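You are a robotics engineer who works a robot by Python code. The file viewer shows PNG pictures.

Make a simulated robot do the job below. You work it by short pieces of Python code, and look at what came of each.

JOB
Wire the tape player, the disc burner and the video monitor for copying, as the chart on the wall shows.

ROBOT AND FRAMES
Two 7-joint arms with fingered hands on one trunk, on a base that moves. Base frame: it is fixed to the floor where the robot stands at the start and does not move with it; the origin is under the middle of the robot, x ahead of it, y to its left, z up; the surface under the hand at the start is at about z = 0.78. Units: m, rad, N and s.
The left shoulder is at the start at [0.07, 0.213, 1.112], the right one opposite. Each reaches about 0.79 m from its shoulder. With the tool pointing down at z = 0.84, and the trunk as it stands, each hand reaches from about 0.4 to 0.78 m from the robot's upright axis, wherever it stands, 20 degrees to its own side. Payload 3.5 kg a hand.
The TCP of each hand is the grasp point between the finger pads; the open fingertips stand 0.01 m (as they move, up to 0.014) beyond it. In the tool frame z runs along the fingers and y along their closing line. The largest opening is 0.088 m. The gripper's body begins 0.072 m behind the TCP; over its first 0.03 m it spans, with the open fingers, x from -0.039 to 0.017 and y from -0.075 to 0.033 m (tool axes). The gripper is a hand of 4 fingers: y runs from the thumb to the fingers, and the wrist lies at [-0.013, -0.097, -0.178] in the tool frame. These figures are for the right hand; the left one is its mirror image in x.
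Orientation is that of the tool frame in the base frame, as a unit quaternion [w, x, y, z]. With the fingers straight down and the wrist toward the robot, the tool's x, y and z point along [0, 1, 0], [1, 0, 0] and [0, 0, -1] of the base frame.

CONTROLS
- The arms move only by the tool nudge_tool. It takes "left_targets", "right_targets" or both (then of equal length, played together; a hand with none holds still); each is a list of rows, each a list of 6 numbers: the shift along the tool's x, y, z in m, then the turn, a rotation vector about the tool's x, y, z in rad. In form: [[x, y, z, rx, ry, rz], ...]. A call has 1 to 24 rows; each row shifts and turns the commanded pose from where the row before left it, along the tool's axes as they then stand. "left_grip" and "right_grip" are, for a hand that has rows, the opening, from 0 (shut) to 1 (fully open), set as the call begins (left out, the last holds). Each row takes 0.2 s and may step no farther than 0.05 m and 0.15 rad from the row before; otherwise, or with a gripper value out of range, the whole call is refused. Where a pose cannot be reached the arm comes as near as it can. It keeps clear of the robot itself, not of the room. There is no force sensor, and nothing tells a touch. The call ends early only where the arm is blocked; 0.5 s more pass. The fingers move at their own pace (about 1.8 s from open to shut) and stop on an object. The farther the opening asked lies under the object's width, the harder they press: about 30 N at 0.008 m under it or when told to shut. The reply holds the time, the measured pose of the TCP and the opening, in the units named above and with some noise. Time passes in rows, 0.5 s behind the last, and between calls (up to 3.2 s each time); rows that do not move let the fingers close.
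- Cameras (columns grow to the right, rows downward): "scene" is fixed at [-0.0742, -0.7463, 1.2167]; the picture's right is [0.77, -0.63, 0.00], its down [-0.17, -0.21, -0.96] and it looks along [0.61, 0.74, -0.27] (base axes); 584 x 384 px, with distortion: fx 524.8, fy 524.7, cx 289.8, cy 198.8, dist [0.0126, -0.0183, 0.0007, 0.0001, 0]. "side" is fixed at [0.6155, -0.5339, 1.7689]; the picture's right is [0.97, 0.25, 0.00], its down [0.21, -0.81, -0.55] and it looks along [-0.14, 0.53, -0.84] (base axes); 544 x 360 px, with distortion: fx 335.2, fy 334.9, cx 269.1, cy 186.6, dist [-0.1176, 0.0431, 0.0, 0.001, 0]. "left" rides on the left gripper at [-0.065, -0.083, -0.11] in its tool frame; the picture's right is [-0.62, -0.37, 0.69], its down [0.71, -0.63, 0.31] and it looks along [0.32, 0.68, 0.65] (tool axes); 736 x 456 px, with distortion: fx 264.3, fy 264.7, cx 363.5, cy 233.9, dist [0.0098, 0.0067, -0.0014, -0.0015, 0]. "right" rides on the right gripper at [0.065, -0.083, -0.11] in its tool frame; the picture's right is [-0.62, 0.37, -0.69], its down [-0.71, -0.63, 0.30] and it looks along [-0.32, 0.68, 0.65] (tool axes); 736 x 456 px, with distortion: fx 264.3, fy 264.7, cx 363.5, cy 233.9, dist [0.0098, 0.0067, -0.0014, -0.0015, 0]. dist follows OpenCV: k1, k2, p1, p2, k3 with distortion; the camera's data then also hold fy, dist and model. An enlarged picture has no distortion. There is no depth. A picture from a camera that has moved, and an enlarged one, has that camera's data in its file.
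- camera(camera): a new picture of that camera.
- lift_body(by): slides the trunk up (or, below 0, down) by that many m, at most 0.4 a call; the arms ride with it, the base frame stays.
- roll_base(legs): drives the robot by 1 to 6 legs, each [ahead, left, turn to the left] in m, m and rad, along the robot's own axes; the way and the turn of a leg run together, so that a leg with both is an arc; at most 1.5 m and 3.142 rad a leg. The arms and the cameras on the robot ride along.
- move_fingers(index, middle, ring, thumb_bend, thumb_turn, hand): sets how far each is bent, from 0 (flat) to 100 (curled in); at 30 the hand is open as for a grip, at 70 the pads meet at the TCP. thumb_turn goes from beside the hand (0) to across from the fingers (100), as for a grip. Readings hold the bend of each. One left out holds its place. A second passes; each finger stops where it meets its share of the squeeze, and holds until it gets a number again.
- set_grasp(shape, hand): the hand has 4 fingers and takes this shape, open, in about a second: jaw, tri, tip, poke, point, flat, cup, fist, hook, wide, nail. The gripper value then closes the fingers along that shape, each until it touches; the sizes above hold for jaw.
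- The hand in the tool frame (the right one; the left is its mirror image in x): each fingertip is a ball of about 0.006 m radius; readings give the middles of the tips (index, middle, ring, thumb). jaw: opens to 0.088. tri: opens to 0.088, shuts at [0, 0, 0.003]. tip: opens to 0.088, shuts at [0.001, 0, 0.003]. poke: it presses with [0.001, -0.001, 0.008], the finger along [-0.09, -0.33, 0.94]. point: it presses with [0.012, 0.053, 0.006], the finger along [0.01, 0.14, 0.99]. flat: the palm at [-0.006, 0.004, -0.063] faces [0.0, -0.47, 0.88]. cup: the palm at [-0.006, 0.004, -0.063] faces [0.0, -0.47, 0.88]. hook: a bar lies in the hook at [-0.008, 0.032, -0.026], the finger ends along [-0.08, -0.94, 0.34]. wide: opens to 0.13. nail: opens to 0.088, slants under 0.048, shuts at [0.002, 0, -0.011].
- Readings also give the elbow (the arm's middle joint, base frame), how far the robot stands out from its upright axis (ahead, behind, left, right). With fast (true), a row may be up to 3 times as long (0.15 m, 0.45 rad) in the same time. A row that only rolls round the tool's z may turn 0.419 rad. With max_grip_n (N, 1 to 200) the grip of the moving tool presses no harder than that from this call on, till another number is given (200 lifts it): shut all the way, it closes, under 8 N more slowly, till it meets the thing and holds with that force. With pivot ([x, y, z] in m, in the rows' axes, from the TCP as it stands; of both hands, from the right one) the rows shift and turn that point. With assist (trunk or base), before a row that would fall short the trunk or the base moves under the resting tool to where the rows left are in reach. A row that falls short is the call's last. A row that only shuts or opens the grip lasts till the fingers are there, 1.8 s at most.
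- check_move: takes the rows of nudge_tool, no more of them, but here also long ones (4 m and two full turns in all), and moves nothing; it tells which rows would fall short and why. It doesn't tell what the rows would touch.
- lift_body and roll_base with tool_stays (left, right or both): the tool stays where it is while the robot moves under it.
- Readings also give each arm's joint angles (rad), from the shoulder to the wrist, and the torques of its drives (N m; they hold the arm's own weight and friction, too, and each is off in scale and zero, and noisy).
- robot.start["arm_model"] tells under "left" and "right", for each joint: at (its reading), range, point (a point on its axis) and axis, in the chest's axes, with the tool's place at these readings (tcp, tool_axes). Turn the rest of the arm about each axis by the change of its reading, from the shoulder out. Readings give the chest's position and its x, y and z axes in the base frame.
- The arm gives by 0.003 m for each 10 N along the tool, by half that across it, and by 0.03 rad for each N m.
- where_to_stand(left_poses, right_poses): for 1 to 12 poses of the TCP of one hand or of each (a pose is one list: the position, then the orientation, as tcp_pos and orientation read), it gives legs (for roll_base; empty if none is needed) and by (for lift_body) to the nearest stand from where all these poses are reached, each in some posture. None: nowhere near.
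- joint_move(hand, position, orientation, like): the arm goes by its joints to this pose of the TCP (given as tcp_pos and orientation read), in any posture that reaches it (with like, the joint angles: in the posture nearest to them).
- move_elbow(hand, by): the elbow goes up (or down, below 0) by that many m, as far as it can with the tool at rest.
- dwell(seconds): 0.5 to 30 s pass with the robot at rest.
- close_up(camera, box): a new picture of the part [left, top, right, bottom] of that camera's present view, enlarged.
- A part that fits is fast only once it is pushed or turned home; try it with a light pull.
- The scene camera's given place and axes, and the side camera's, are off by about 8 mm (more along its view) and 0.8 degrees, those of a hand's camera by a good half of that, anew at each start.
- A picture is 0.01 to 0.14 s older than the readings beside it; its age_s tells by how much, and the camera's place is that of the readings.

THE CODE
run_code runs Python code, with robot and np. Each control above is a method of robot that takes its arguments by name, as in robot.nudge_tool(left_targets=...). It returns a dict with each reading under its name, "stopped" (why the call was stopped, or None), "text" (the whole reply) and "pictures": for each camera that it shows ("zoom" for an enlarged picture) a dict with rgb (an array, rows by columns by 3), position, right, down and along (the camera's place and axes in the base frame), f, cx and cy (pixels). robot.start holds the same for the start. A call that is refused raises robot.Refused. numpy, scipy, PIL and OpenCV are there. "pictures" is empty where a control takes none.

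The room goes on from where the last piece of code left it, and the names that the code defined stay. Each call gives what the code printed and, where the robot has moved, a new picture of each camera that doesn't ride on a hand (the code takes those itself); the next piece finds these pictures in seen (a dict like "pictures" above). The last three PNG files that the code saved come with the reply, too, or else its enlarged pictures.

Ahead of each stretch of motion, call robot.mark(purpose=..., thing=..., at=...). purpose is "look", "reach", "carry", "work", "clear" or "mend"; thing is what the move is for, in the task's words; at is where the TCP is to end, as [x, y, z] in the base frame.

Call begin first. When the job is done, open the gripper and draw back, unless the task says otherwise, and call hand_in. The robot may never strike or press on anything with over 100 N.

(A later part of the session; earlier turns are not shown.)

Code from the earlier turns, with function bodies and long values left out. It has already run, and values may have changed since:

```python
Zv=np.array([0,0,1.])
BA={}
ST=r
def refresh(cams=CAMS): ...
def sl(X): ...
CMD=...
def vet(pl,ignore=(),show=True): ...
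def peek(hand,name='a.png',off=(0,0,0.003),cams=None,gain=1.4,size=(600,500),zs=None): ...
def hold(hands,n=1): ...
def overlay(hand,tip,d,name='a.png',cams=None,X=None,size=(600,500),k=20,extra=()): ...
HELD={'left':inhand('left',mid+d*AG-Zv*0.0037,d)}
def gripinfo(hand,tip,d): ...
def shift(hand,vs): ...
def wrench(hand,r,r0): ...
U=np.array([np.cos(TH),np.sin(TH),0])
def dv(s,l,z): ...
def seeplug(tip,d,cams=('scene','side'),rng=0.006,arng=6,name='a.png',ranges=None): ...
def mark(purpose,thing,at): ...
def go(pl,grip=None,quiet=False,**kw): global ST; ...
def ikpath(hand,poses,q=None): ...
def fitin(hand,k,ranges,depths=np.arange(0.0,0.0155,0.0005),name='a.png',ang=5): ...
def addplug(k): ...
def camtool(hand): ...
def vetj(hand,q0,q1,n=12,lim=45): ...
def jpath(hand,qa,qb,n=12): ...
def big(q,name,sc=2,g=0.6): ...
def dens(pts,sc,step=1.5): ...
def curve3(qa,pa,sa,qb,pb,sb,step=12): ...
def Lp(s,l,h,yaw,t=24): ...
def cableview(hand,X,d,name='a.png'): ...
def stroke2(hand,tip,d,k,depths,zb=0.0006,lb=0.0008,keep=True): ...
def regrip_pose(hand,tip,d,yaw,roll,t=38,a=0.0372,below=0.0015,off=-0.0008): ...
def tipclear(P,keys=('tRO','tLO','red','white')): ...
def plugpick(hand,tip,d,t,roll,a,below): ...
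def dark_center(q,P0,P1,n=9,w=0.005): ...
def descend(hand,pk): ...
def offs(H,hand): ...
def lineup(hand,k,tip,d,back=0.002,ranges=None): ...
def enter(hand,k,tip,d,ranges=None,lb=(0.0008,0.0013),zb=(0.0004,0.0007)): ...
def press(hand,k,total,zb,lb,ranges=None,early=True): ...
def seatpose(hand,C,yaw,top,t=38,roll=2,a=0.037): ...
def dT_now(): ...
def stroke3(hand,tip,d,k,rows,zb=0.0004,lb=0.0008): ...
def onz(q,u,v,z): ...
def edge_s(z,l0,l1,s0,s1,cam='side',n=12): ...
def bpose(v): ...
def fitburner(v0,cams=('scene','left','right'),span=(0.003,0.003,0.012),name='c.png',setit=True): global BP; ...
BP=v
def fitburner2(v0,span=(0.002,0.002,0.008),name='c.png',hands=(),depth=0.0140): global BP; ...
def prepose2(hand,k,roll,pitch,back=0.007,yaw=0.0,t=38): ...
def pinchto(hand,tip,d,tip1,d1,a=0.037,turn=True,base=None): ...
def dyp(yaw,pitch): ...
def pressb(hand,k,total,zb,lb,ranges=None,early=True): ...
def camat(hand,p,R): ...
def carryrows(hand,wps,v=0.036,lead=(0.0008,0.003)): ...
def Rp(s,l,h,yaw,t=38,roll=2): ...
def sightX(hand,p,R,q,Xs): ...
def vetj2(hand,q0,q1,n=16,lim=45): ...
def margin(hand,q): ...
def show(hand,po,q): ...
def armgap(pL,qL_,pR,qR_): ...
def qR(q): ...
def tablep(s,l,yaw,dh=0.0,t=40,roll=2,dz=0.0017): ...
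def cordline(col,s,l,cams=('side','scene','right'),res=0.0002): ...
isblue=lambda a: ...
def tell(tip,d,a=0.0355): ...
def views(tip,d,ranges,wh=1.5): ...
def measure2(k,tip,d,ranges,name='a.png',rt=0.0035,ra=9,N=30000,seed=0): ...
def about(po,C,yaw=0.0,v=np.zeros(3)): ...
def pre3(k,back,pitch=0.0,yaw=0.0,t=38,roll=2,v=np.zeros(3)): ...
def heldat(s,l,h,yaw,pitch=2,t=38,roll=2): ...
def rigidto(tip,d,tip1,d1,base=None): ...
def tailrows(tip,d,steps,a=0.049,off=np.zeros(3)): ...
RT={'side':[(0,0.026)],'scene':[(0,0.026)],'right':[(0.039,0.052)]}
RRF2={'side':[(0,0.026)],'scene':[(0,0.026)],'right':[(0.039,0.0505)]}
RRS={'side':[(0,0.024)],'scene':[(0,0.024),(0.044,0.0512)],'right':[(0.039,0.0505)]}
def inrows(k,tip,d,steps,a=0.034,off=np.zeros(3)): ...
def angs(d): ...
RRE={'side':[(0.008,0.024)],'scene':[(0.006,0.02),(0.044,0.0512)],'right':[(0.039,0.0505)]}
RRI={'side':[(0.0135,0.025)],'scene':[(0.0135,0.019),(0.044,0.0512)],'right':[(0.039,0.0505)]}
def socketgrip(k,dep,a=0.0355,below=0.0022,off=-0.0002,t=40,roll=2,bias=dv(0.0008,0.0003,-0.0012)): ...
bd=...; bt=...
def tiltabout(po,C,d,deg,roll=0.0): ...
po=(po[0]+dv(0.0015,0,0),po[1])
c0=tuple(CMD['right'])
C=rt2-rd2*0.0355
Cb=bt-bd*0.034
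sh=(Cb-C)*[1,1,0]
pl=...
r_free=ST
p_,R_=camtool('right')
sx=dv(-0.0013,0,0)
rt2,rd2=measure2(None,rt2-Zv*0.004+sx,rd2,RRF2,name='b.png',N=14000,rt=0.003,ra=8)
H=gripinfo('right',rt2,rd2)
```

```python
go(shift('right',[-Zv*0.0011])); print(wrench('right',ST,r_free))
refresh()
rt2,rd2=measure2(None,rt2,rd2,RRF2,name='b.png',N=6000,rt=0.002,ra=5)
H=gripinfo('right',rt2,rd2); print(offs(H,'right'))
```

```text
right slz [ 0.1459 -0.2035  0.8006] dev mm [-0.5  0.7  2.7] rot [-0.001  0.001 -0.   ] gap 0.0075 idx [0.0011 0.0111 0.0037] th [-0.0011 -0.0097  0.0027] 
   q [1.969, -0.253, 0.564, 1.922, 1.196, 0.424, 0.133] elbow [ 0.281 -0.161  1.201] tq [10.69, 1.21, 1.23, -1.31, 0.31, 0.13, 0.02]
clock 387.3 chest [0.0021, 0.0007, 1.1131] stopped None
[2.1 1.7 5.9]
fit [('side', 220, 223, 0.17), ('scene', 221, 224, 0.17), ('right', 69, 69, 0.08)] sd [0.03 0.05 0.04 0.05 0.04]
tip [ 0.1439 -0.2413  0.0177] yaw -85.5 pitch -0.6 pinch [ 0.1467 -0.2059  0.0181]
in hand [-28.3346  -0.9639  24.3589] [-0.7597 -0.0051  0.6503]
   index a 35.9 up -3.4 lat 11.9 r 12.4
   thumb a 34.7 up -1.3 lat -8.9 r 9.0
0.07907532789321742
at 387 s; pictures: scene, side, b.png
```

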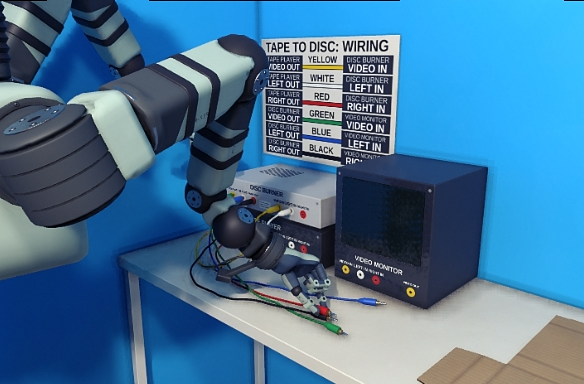

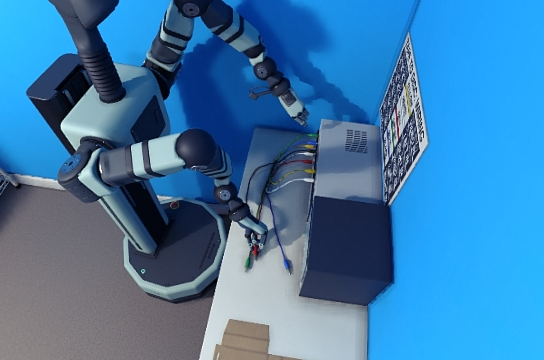

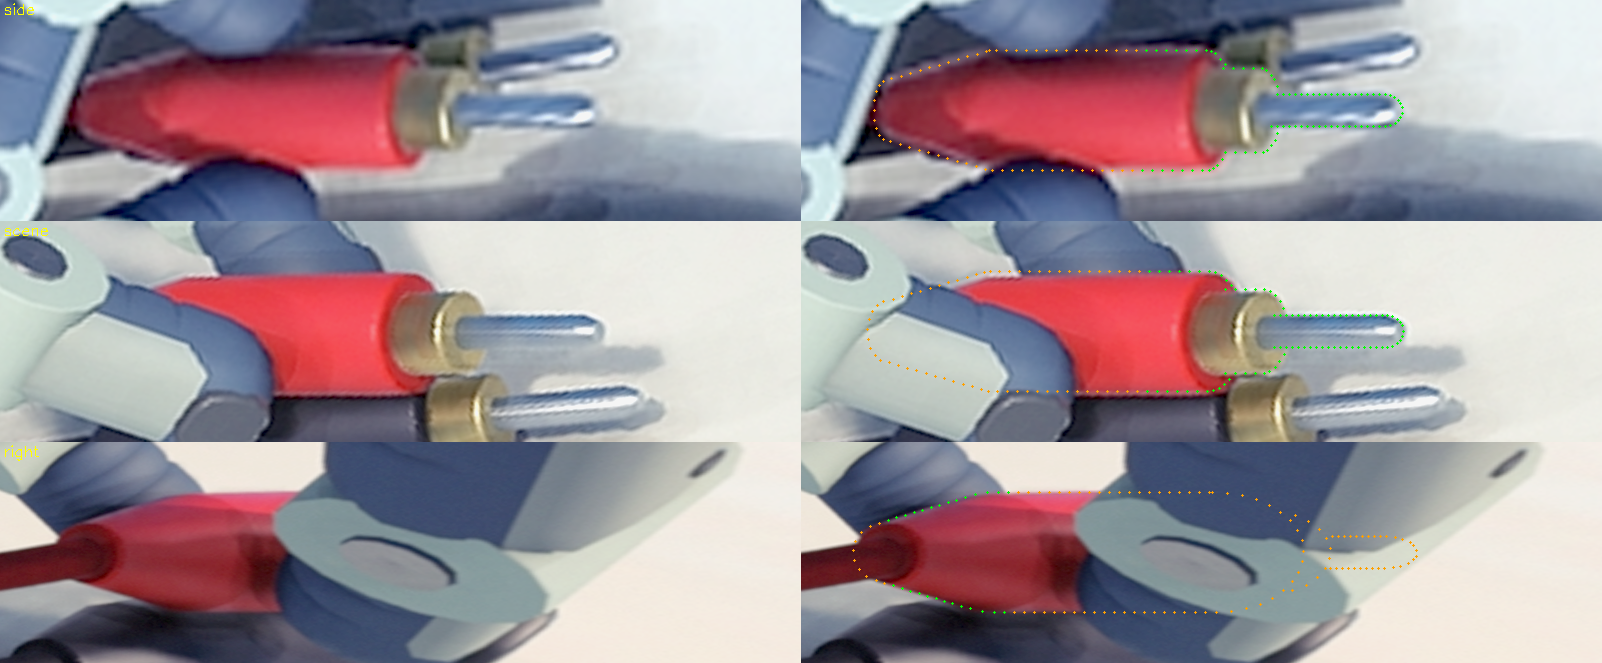

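```python
go(shift('right',[Zv*0.0003]),grip={'right':0.0},max_grip_n=1.5); print(wrench('right',ST,r_free))
refresh()
rt2,rd2=measure2(None,rt2,rd2,RRF2,name='b.png',N=10000,rt=0.003,ra=7)
H=gripinfo('right',rt2,rd2); print(offs(H,'right'))
```

```text
right slz [ 0.1454 -0.2026  0.799 ] dev mm [-0.9  1.6  0.8] rot [-0.001  0.001 -0.   ] gap 0.0081 idx [0.     0.0097 0.0041] th [-0.0012 -0.0104  0.0035] 
   q [1.967, -0.253, 0.564, 1.922, 1.196, 0.424, 0.131] elbow [ 0.282 -0.16   1.198] tq [10.55, 1.63, 1.4, -1.31, 0.44, 0.26, 0.05]
clock 387.9 chest [0.0021, 0.0007, 1.1131] stopped None
[2.3 1.5 5.2]
fit [('side', 216, 222, 0.19), ('scene', 220, 223, 0.18), ('right', 69, 69, 0.1)] sd [0.03 0.05 0.04 0.06 0.04]
tip [ 0.1437 -0.2415  0.0174] yaw -85.5 pitch -1.2 pinch [ 0.1465 -0.2061  0.0182]
in hand [-28.3734  -1.2713  24.4929] [-0.7535 -0.0043  0.6575]
   index a 34.8 up -3.3 lat 10.8 r 11.3
   thumb a 34.2 up -2.0 lat -9.3 r 9.5
-0.19941768865026563
at 388 s; pictures: scene, side, b.png
```

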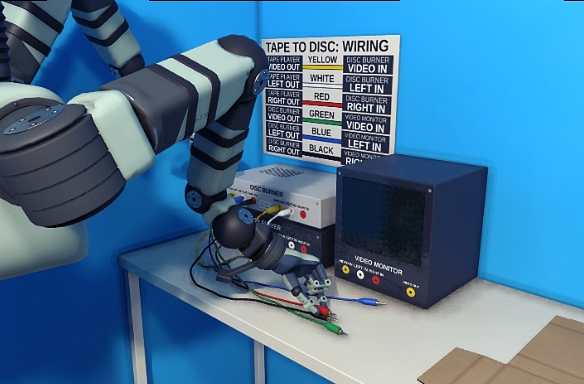

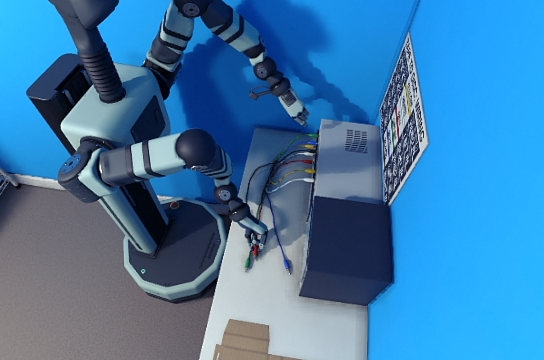

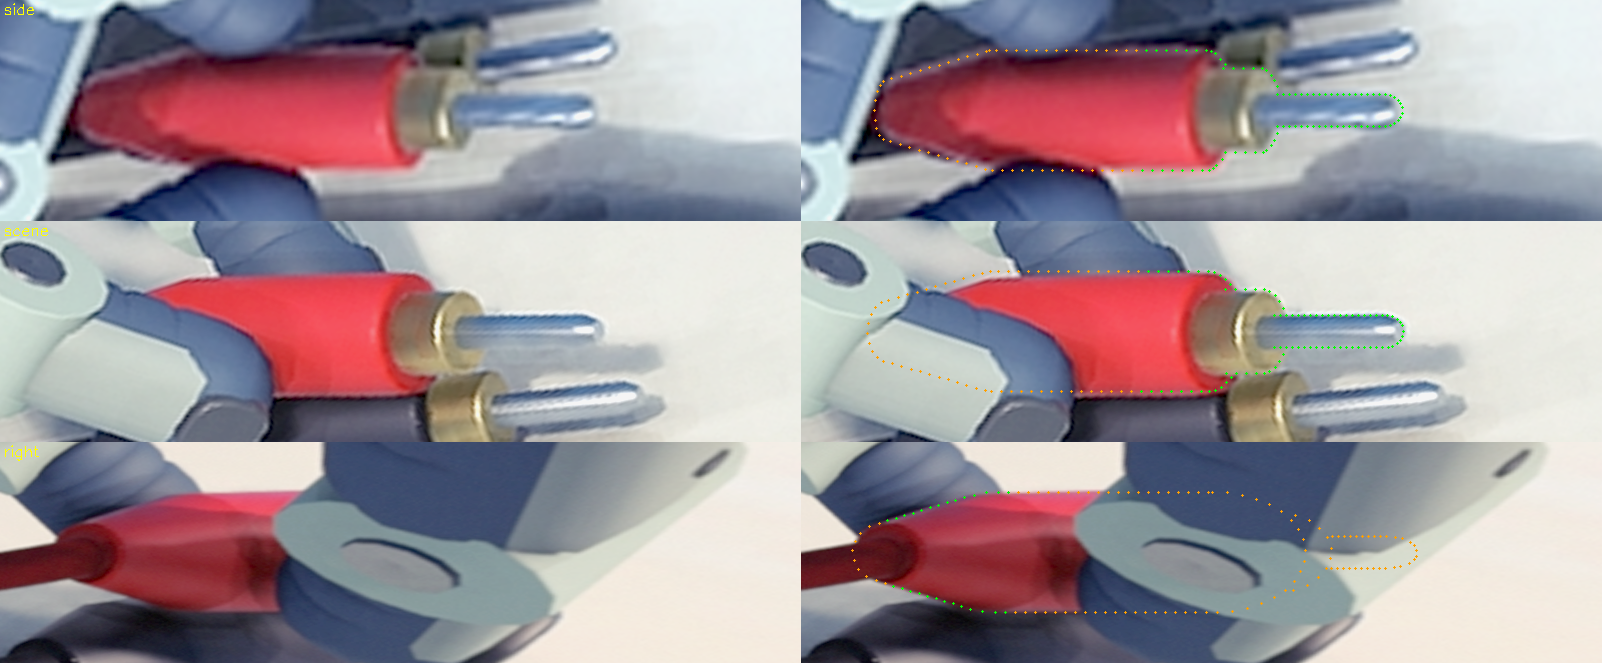

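```python
go(hold(['right'],1),grip={'right':0.125}); print(wrench('right',ST,r_free))
refresh()
rt2,rd2=measure2(None,rt2,rd2,RRF2,name='b.png',N=16000,rt=0.004,ra=10)
H=gripinfo('right',rt2,rd2); print(offs(H,'right'))
```

```text
right slz [ 0.1451 -0.2044  0.7981] dev mm [-1.3 -0.2 -0.1] rot [-0.001  0.001 -0.   ] gap 0.0099 idx [0.0013 0.0113 0.0037] th [-0.0006 -0.0114  0.0021] 
   q [1.965, -0.253, 0.564, 1.922, 1.194, 0.426, 0.133] elbow [ 0.281 -0.161  1.201] tq [11.48, 1.23, 1.27, -1.08, 0.93, 0.35, 0.07]
clock 388.5 chest [0.0026, 0.0006, 1.113] stopped None
[1.5 1.2 1.9]
fit [('side', 220, 223, 0.2), ('scene', 228, 228, 0.15), ('right', 71, 71, 0.09)] sd [0.03 0.05 0.04 0.07 0.04]
tip [ 0.1423 -0.2413  0.0171] yaw -82.4 pitch -1.6 pinch [ 0.147  -0.2061  0.0181]
in hand [-29.3871   0.7833  23.511 ] [-0.7497  0.0494  0.6599]
   index a 35.6 up -5.4 lat 12.3 r 13.4
   thumb a 36.3 up -2.9 lat -10.4 r 10.8
-1.765513125289612
at 390 s; pictures: scene, side, b.png
```

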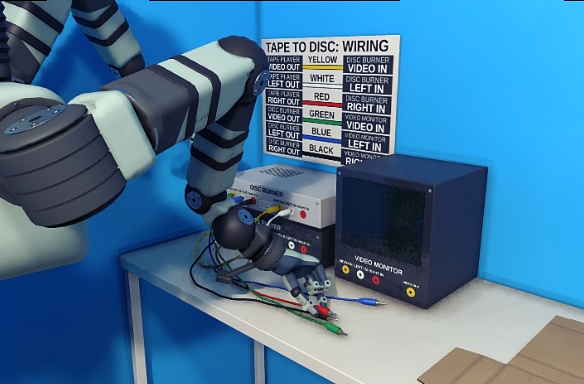

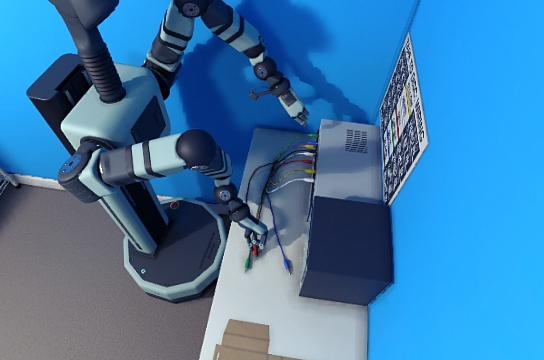

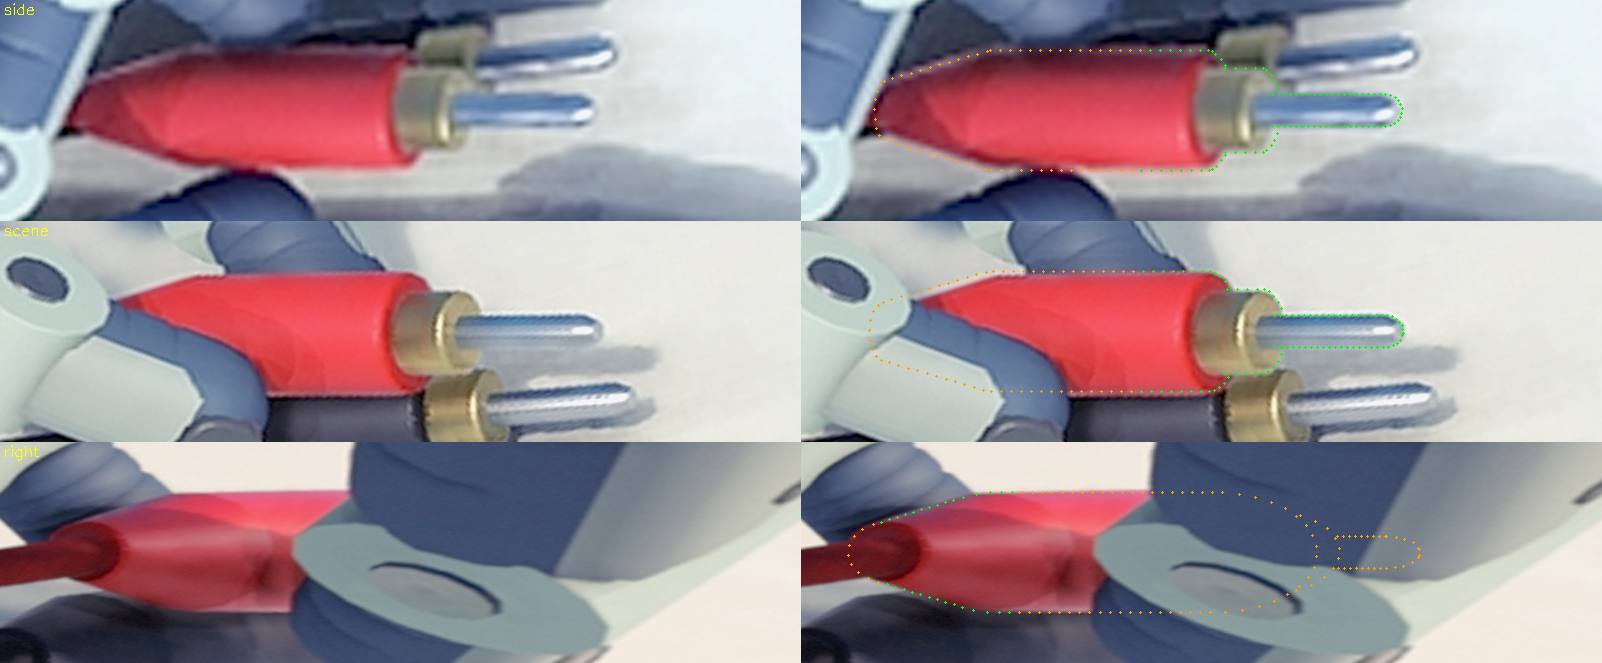

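```python
go(shift('right',[Zv*0.0004]),grip={'right':0.0},max_grip_n=7); refresh()
rt2,rd2=measure2(None,rt2,dyp(-85,-1),RRF2,name='b.png',N=10000,rt=0.003,ra=7)
H=gripinfo('right',rt2,rd2); print(offs(H,'right')); HELD['right']=H
po=pre3('bRI',0.007,pitch=0.5,yaw=0,t=40.5,v=dv(0,-0.001,0.0012))
wps=[heldat(0.132,-0.226,0.043,-76,0,40.5),heldat(0.09,-0.18,0.085,-50,0,40.5),heldat(0.04,-0.10,0.112,-20,0.5,40.5),heldat(0.012,-0.042,0.116,-3,0.5,40.5),po]
pl=carryrows('right',wps,v=0.034); vet(pl); qe=ikpath('right',pl['right']); show('right',po,qe)
```

```text
right slz [ 0.1452 -0.2042  0.7982] dev mm [-1.2  0.  -0.4] rot [-0.001  0.001 -0.   ] gap 0.0055 idx [0.0007 0.0089 0.0044] th [ 0.0002 -0.0111  0.0028] 
   q [1.965, -0.253, 0.564, 1.922, 1.196, 0.426, 0.133] elbow [ 0.281 -0.16   1.199] tq [11.72, 1.84, 1.33, -1.45, 0.91, 0.34, 0.02]
clock 390.6 chest [0.0026, 0.0006, 1.1131] stopped None
fit [('side', 217, 222, 0.19), ('scene', 228, 229, 0.13), ('right', 70, 70, 0.07)] sd [0.03 0.05 0.04 0.05 0.04]
tip [ 0.1427 -0.2418  0.017 ] yaw -83.3 pitch -1.9 pinch [ 0.1468 -0.2066  0.0182]
in hand [-29.1287   0.5558  24.3489] [-0.7457  0.0316  0.6656]
   index a 35.3 up -5.0 lat 9.5 r 10.7
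   thumb a 36.6 up -3.5 lat -10.5 r 11.1
-1.2311933874937335
right 19 rows; ikerr 0.0001 q [ 2.14  0.06  0.5   1.72 -0.17  0.19 -1.81] {'tape': (35, 0, 18), 'burner': (33, 0, 18), 'table': (11, 0, 0), 'bVI': (39, 3, 18), 'yellow': (33, 3, 18), 'bLI': (12, 2, 18), 'white': (6, 2, 18)} | ['every row is in reach']
  q [ 2.14  0.06  0.5   1.72 -0.17  0.19 -1.81] marg 0.46 elbow [ 0.296 -0.249  1.252] {'bLI': (12, 2), 'white': (6, 2)}
at 391 s; pictures: scene, side, b.png
```

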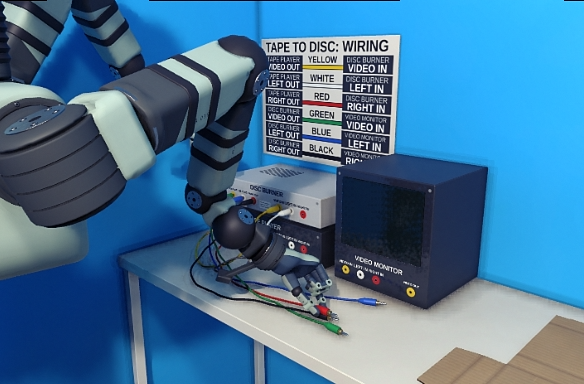

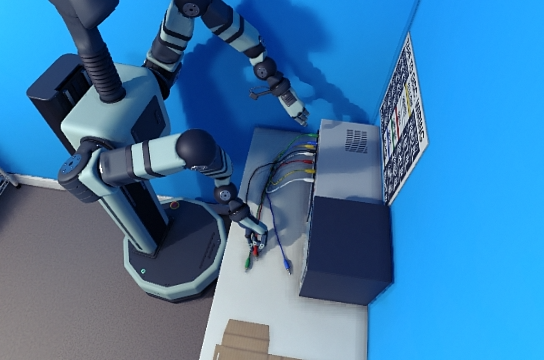

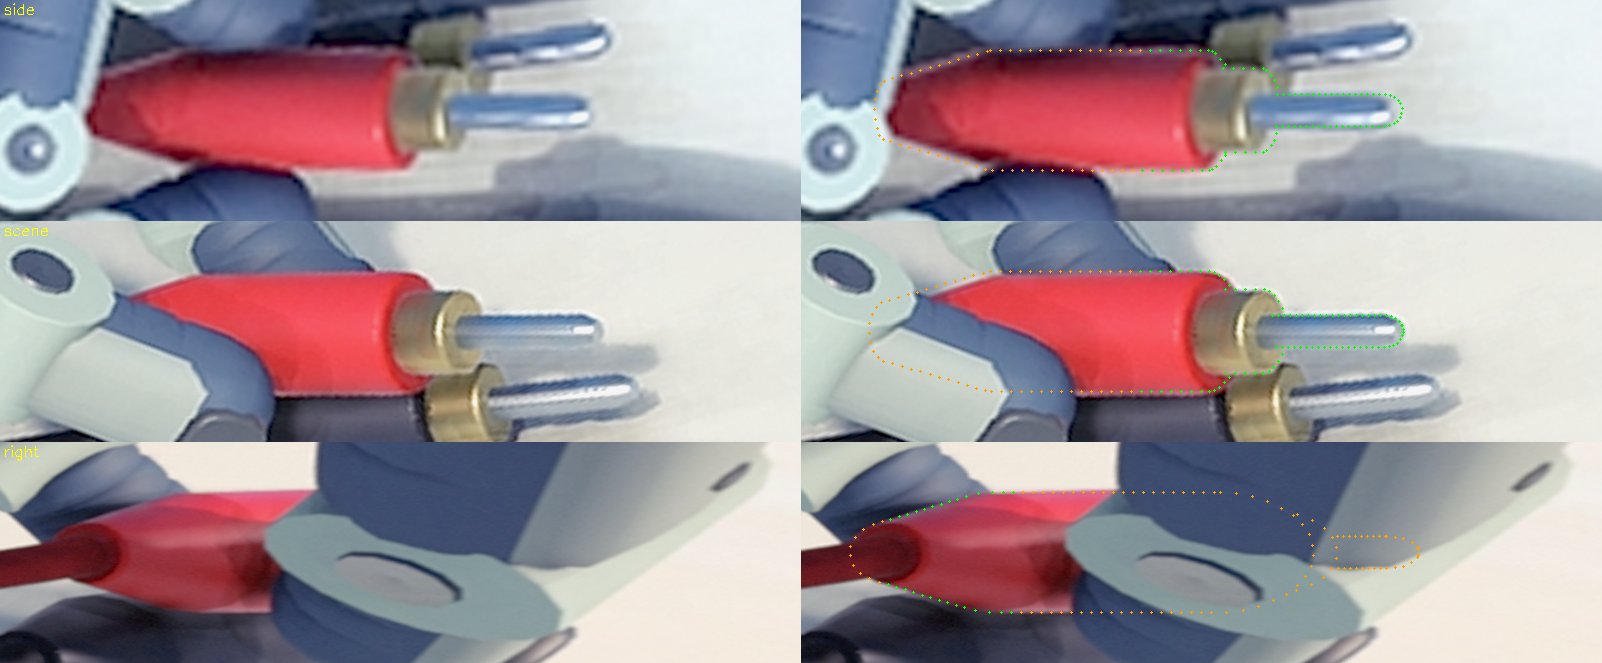

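```python
mark('carry','red plug to the disc burner RIGHT IN',po[0])
go(pl,grip={'right':0.0},max_grip_n=11); r_free=ST; refresh()
p_,R_=camtool('right'); print(sl(p_)-sl(CMD['right'][0]))
fitburner2(BP,span=(0.001,0.001,0.004),name=None)
rt2,rd2=measure2('bRI',p_+R_@H[0],R_@H[1],RRS,name='b.png',N=20000,rt=0.004,ra=12)
H=gripinfo('right',rt2,rd2); print(offs(H,'right'))
peek('right','c.png',off=(-0.008,0,0),cams=('scene','side'),size=(700,750))
```

```text
right slz [ 0.039  -0.0228  0.8955] dev mm [1.1 0.5 1.1] rot [ 0.003 -0.002  0.005] gap 0.006 idx [0.0003 0.0092 0.0025] th [-0.0001 -0.0097  0.0025] 
   q [2.135, 0.091, 0.55, 1.744, -0.134, 0.202, -1.845] elbow [ 0.299 -0.26   1.248] tq [13.68, 0.58, 3.48, -2.97, -0.95, 0.33, 0.02]
clock 394.9 chest [0.0036, -0.0006, 1.1125] stopped None
[ 0.0028  0.0005 -0.0014]
burner ds -6.66 dl -1.13 mm turn 0.14 deg
fit [('side', 204, 205, 0.19), ('scene', 211, 255, 0.16), ('right', 68, 70, 0.05)] sd [0.05 0.06 0.05 0.05 0.04]
tip vs bRI (s,l,z) mm [10.29  0.86  4.99] yaw/pitch deg [0.8 6. ]
in hand [-32.3005   1.6112  20.2438] [-0.8063  0.037   0.5903]
   index a 36.5 up -4.9 lat 8.9 r 10.2
   thumb a 36.9 up -4.7 lat -10.0 r 11.0
-2.7447156270956445
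at 395 s; pictures: scene, side, b.png, c.png
```

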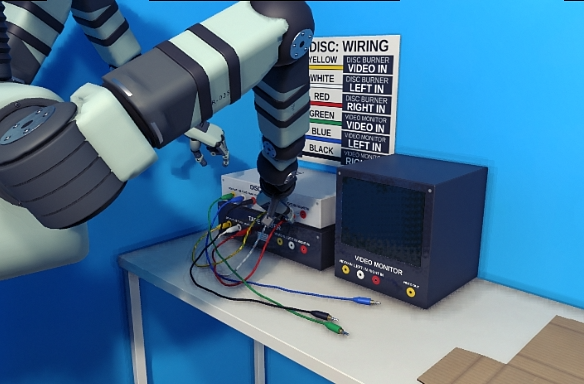

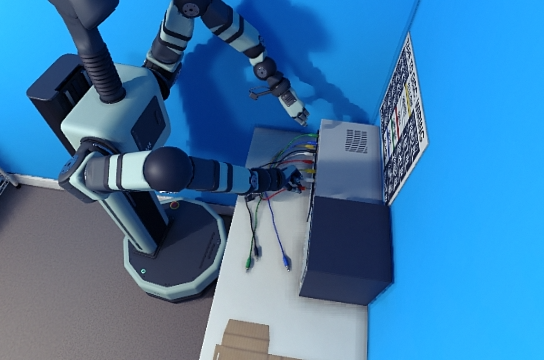

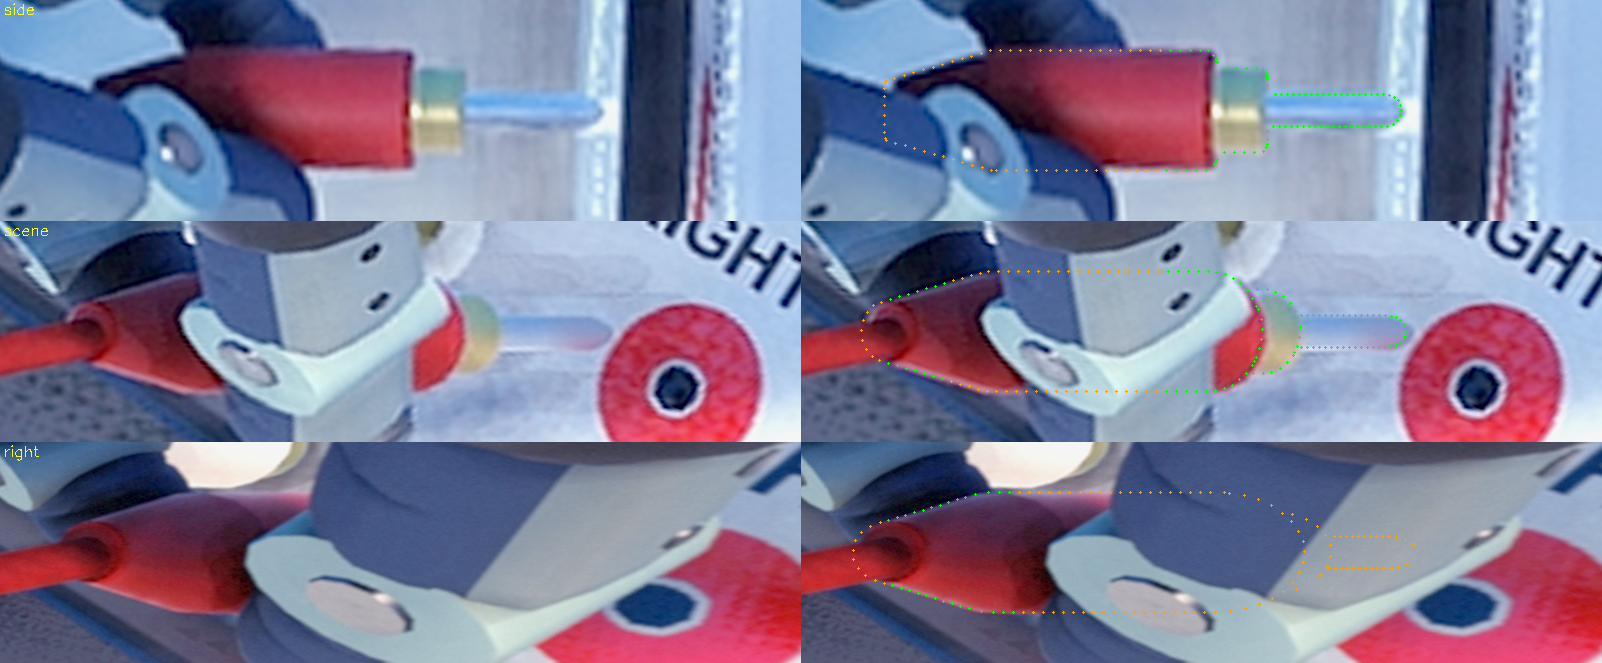

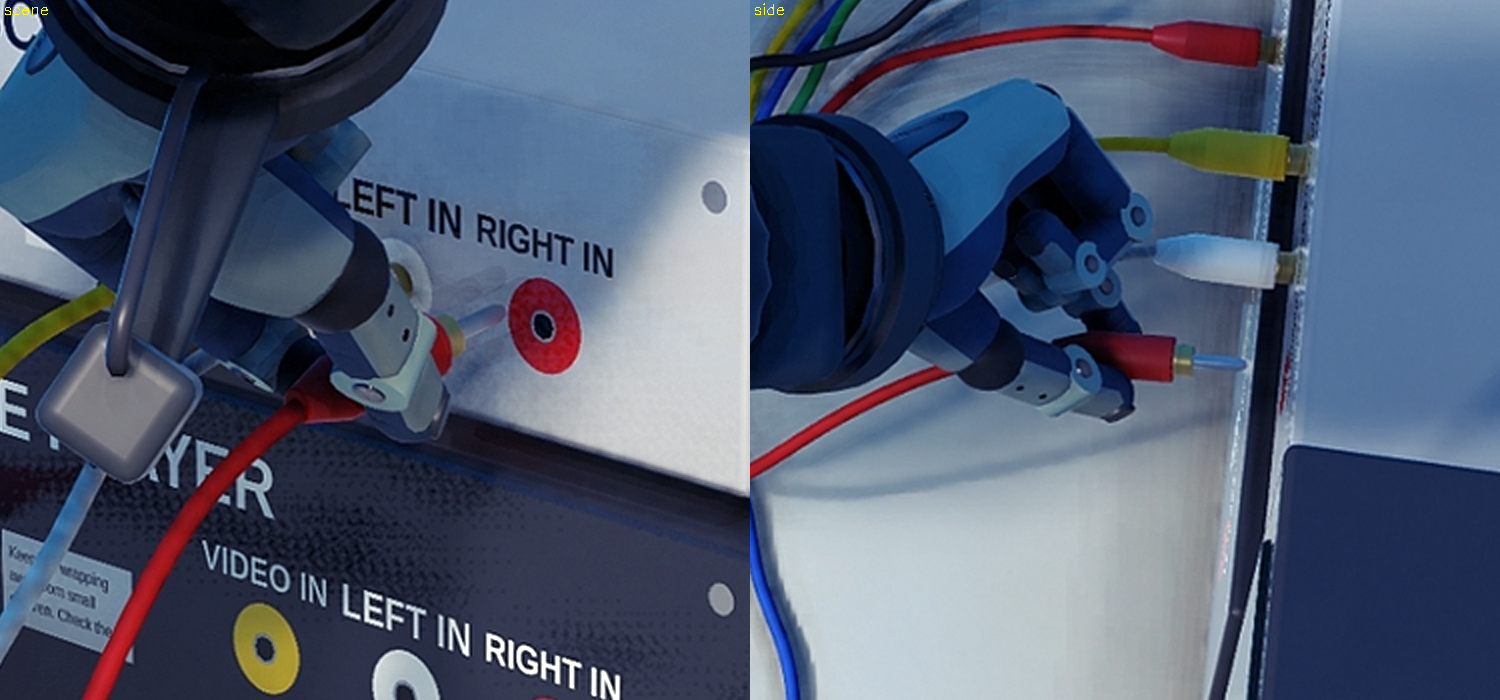

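```python
HELD['right']=H
y_,p_=angs(rd2); pl=inrows('bRI',rt2,rd2,[(-0.007,y_,p_),(-0.003,y_,p_),(-0.0016,y_,p_)],a=0.0365,off=dv(0,0,0.0003))
mark('work','red plug into the disc burner RIGHT IN',pl['right'][-1][0]+U*0.015)
go(pl); r_free=ST; refresh()
rt2,rd2=measure2('bRI',BA['sock']['bRI']-rd2*0.0015,rd2,RRS,name='b.png',N=10000,rt=0.0025,ra=6)
```

```text
right slz [ 0.0308 -0.0224  0.8895] dev mm [ 1.6  1.8 -0.1] rot [-0.001 -0.002  0.008] gap 0.0048 idx [0.0003 0.0092 0.0025] th [-0.0011 -0.0099  0.0018] 
   q [2.11, 0.086, 0.543, 1.698, -0.143, 0.182, -1.85] elbow [ 0.295 -0.26   1.245] tq [13.77, 1.05, 3.39, -3.26, -1.09, 0.34, -0.01]
clock 396.1 chest [0.0038, -0.0004, 1.1125] stopped None
fit [('side', 235, 242, 0.16), ('scene', 193, 237, 0.13), ('right', 73, 73, 0.05)] sd [0.03 0.05 0.05 0.04 0.04]
tip vs bRI (s,l,z) mm [1.07 3.68 1.14] yaw/pitch deg [6.8 6.8]
at 396 s; pictures: scene, side, b.png
```

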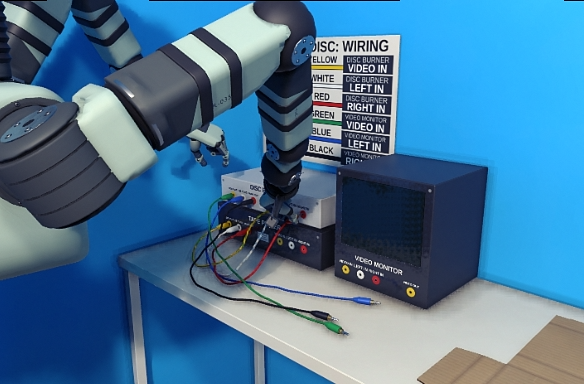

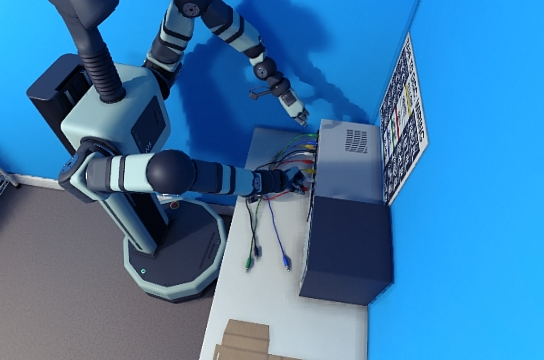

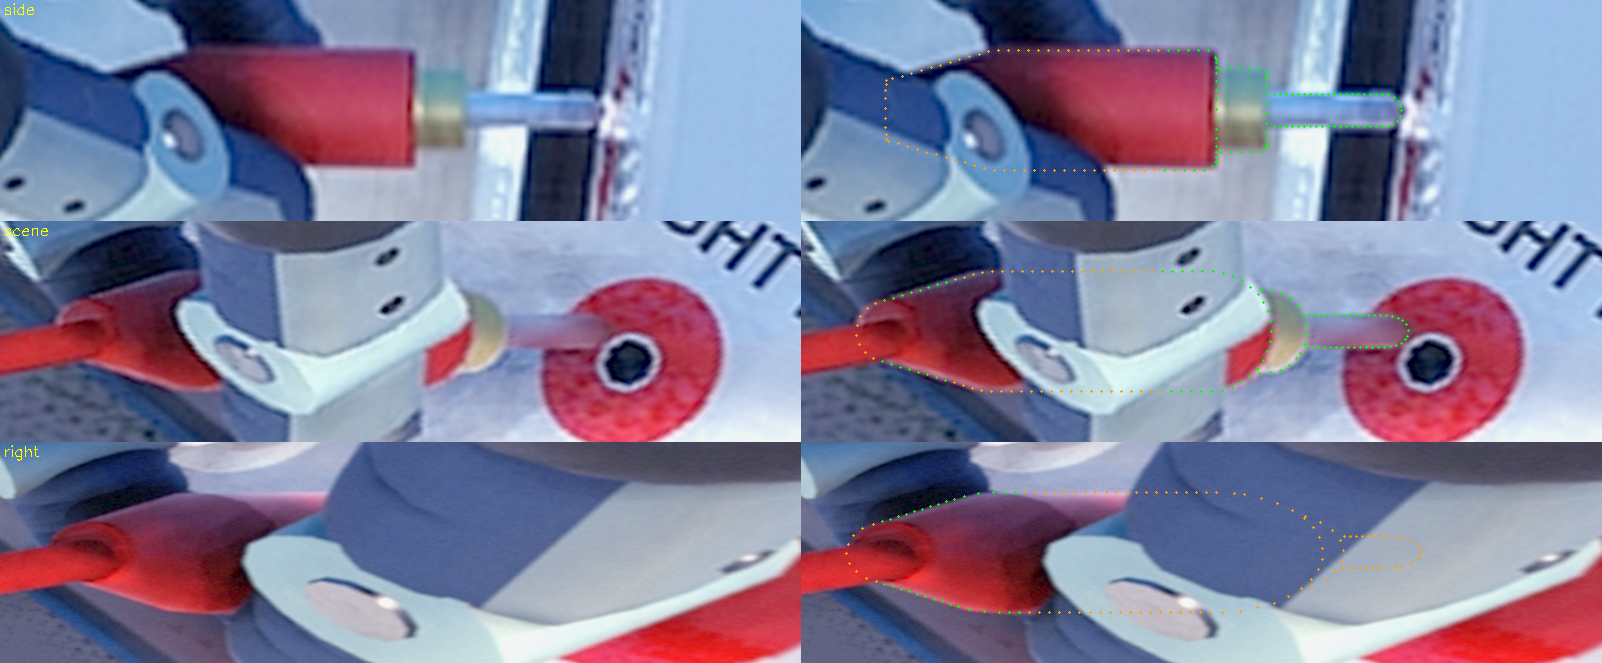

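```python
y_,p_=angs(rd2); pl=inrows('bRI',rt2,rd2,[(-0.0012,y_,p_)],a=0.0365,off=dv(0,0.0003,0.0001)); c0=tuple(CMD['right']); pl={'right':[(c0[0]*0.35+pl['right'][0][0]*0.65,c0[1]),pl['right'][0]]}
go(pl); r_free=ST; refresh()
rt2,rd2=measure2('bRI',BA['sock']['bRI']-rd2*0.0012,rd2,RRS,name='b.png',N=10000,rt=0.0025,ra=6)
```

```text
right slz [ 0.0311 -0.0274  0.8896] dev mm [1.8 0.3 1.2] rot [ 0.001 -0.004  0.004] gap 0.0048 idx [0.0006 0.0101 0.0043] th [-0.0014 -0.0082  0.0029] 
   q [2.11, 0.093, 0.538, 1.7, -0.15, 0.18, -1.857] elbow [ 0.298 -0.261  1.24 ] tq [14.6, 1.13, 3.53, -2.86, -0.92, 0.36, 0.03]
clock 396.8 chest [0.0039, -0.0006, 1.1125] stopped None
fit [('side', 198, 206, 0.23), ('scene', 227, 252, 0.11), ('right', 70, 71, 0.05)] sd [0.04 0.05 0.04 0.04 0.04]
tip vs bRI (s,l,z) mm [ 0.84 -1.45  0.54] yaw/pitch deg [3.3 7.3]
at 397 s; pictures: scene, side, b.png
```

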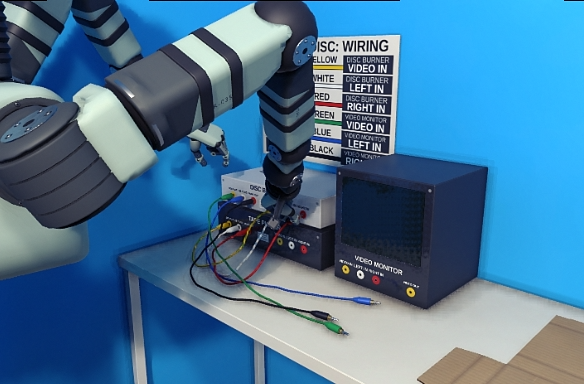

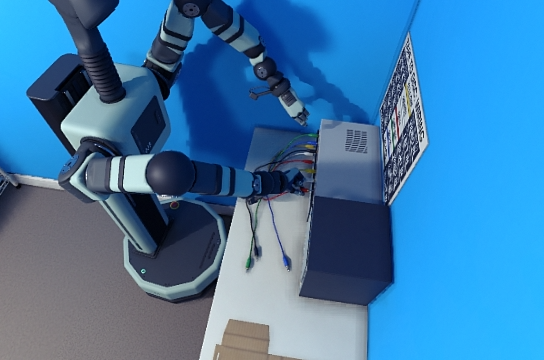

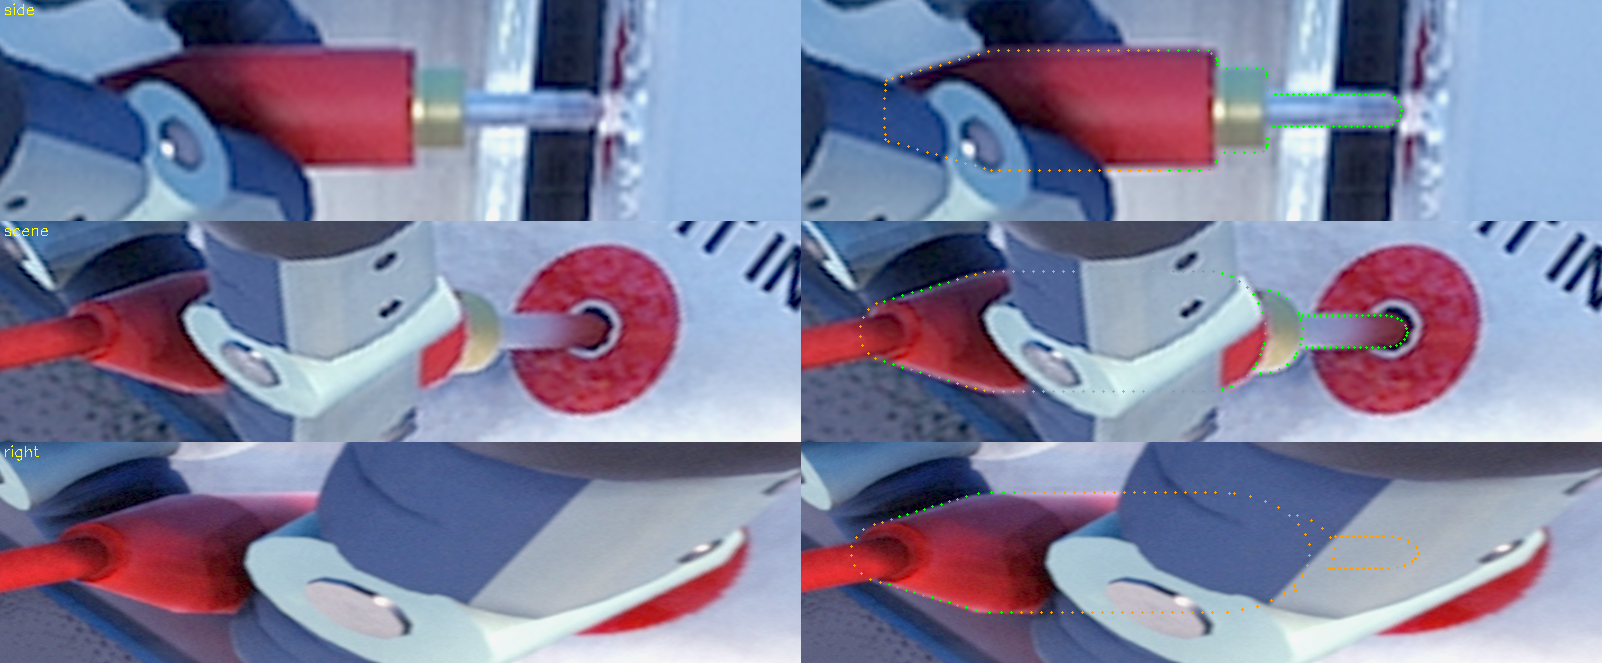

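```python
y_,p_=angs(rd2); pl=inrows('bRI',rt2,rd2,[(-0.0006,y_,p_),(0.0012,y_,p_),(0.003,y_-0.4,p_-0.8),(0.0042,y_-1.0,p_-2.0)],a=0.0365,off=dv(0,-0.0004,0.0))
go(pl); print(wrench('right',ST,r_free)); refresh()
rt2,rd2=measure2('bRI',BA['sock']['bRI']+rd2*0.0035,dyp(y_-1,p_-2),RRE,name='b.png',N=12000,rt=0.003,ra=6)
H=gripinfo('right',rt2,rd2); print(offs(H,'right'))
```

```text
right slz [ 0.0256 -0.0245  0.8895] dev mm [1.2 1.4 0. ] rot [-0.001 -0.002  0.008] gap 0.0047 idx [0.0006 0.0101 0.0043] th [ 0.0004 -0.0086  0.003 ] 
   q [2.103, 0.082, 0.539, 1.677, -0.147, 0.168, -1.85] elbow [ 0.294 -0.259  1.24 ] tq [14.34, 0.68, 3.57, -4.38, -0.88, 0.65, -0.01]
clock 398.1 chest [0.0035, -0.0006, 1.1125] stopped None
[ 4.7 -2.2  2.8]
fit [('side', 125, 130, 0.13), ('scene', 148, 166, 0.17), ('right', 70, 70, 0.06)] sd [0.04 0.07 0.09 0.06 0.07]
tip vs bRI (s,l,z) mm [-2.71  0.23 -0.15] yaw/pitch deg [2.  5.8]
in hand [-32.0726   2.8343  19.8032] [-0.8043  0.0564  0.5915]
   index a 35.0 up -6.9 lat 9.3 r 11.5
   thumb a 36.7 up -5.7 lat -9.4 r 11.0
-3.0436336042899312
at 398 s; pictures: scene, side, b.png
```

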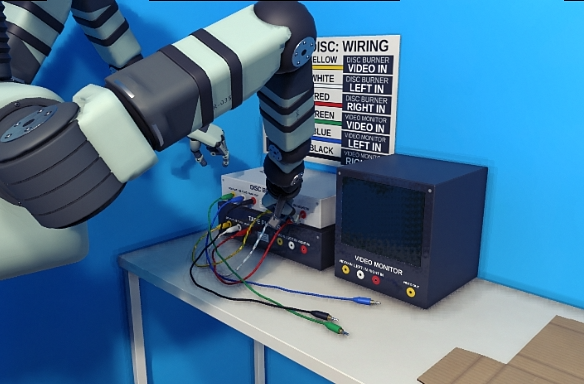

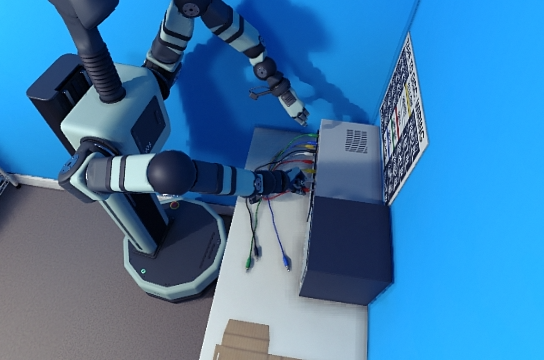

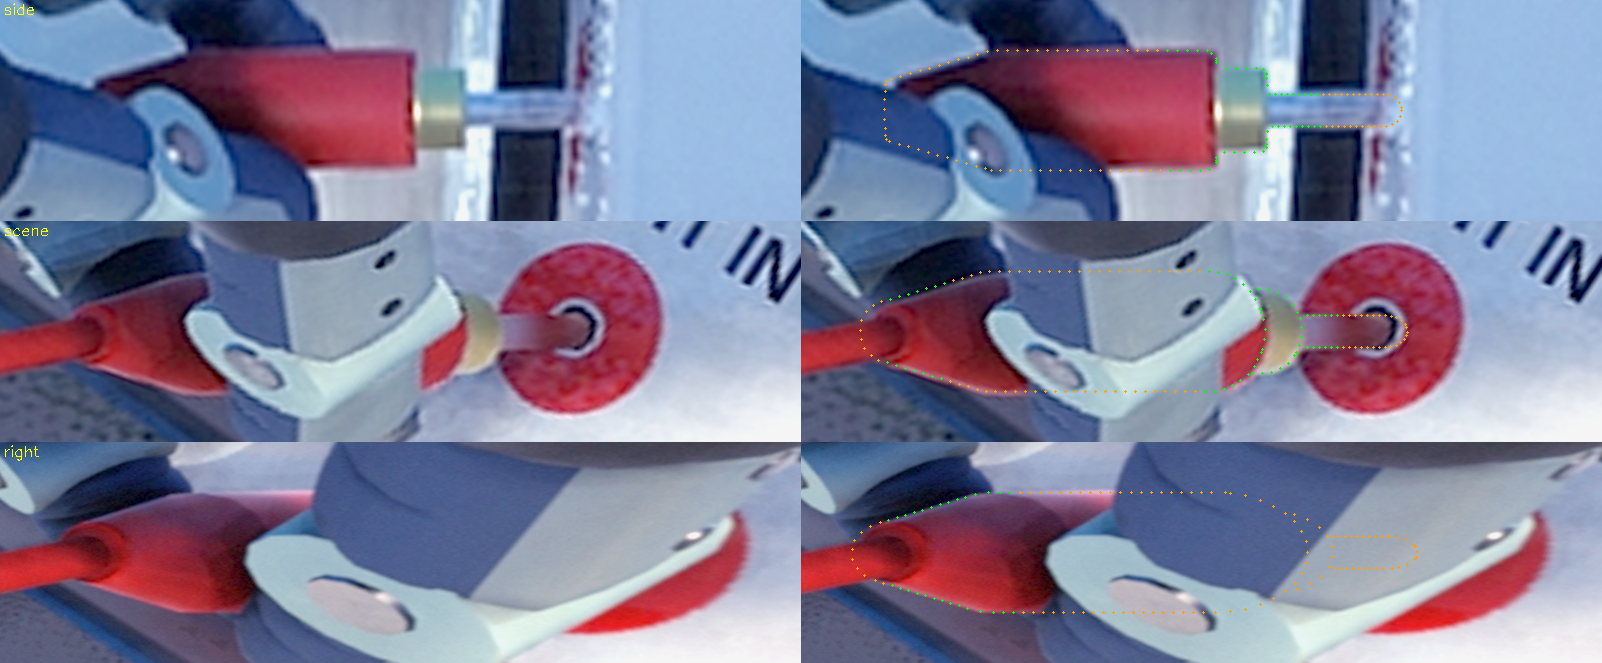

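```python
pl=inrows('bRI',rt2,rd2,[(0.003,1.8,3.4),(0.0052,1.6,1.4),(0.0076,1.5,0.7),(0.0086,1.5,0.7)],a=0.036,off=dv(0,0.0001,0))
go(pl); print(wrench('right',ST,r_free)); refresh()
rt2,rd2=fitin('right','bRI',RRI,name='b.png',ang=6); H=gripinfo('right',rt2,rd2); print(offs(H,'right'))
```

```text
right slz [ 0.0214 -0.0241  0.8934] dev mm [2.6 1.2 0.5] rot [-0.     0.     0.006] gap 0.0046 idx [0.0037 0.0084 0.0041] th [ 0.0002 -0.0092  0.0023] 
   q [2.105, 0.079, 0.541, 1.653, -0.143, 0.143, -1.843] elbow [ 0.294 -0.255  1.243] tq [15.11, 1.31, 3.84, -4.71, -0.99, 0.98, -0.11]
clock 399.3 chest [0.0033, -0.0007, 1.1125] stopped None
[ 5.2 -1.8  1.1]
bRI depth 7.2 mm yaw 2.0 pitch 0.5 score 4.32
in hand [-29.0691   2.7282  21.5607] [-0.747   0.0593  0.6622]
   index a 35.7 up -8.7 lat 7.8 r 11.7
   thumb a 35.3 up -5.0 lat -9.9 r 11.0
-3.1450422512772045
at 399 s; pictures: scene, side, b.png
```

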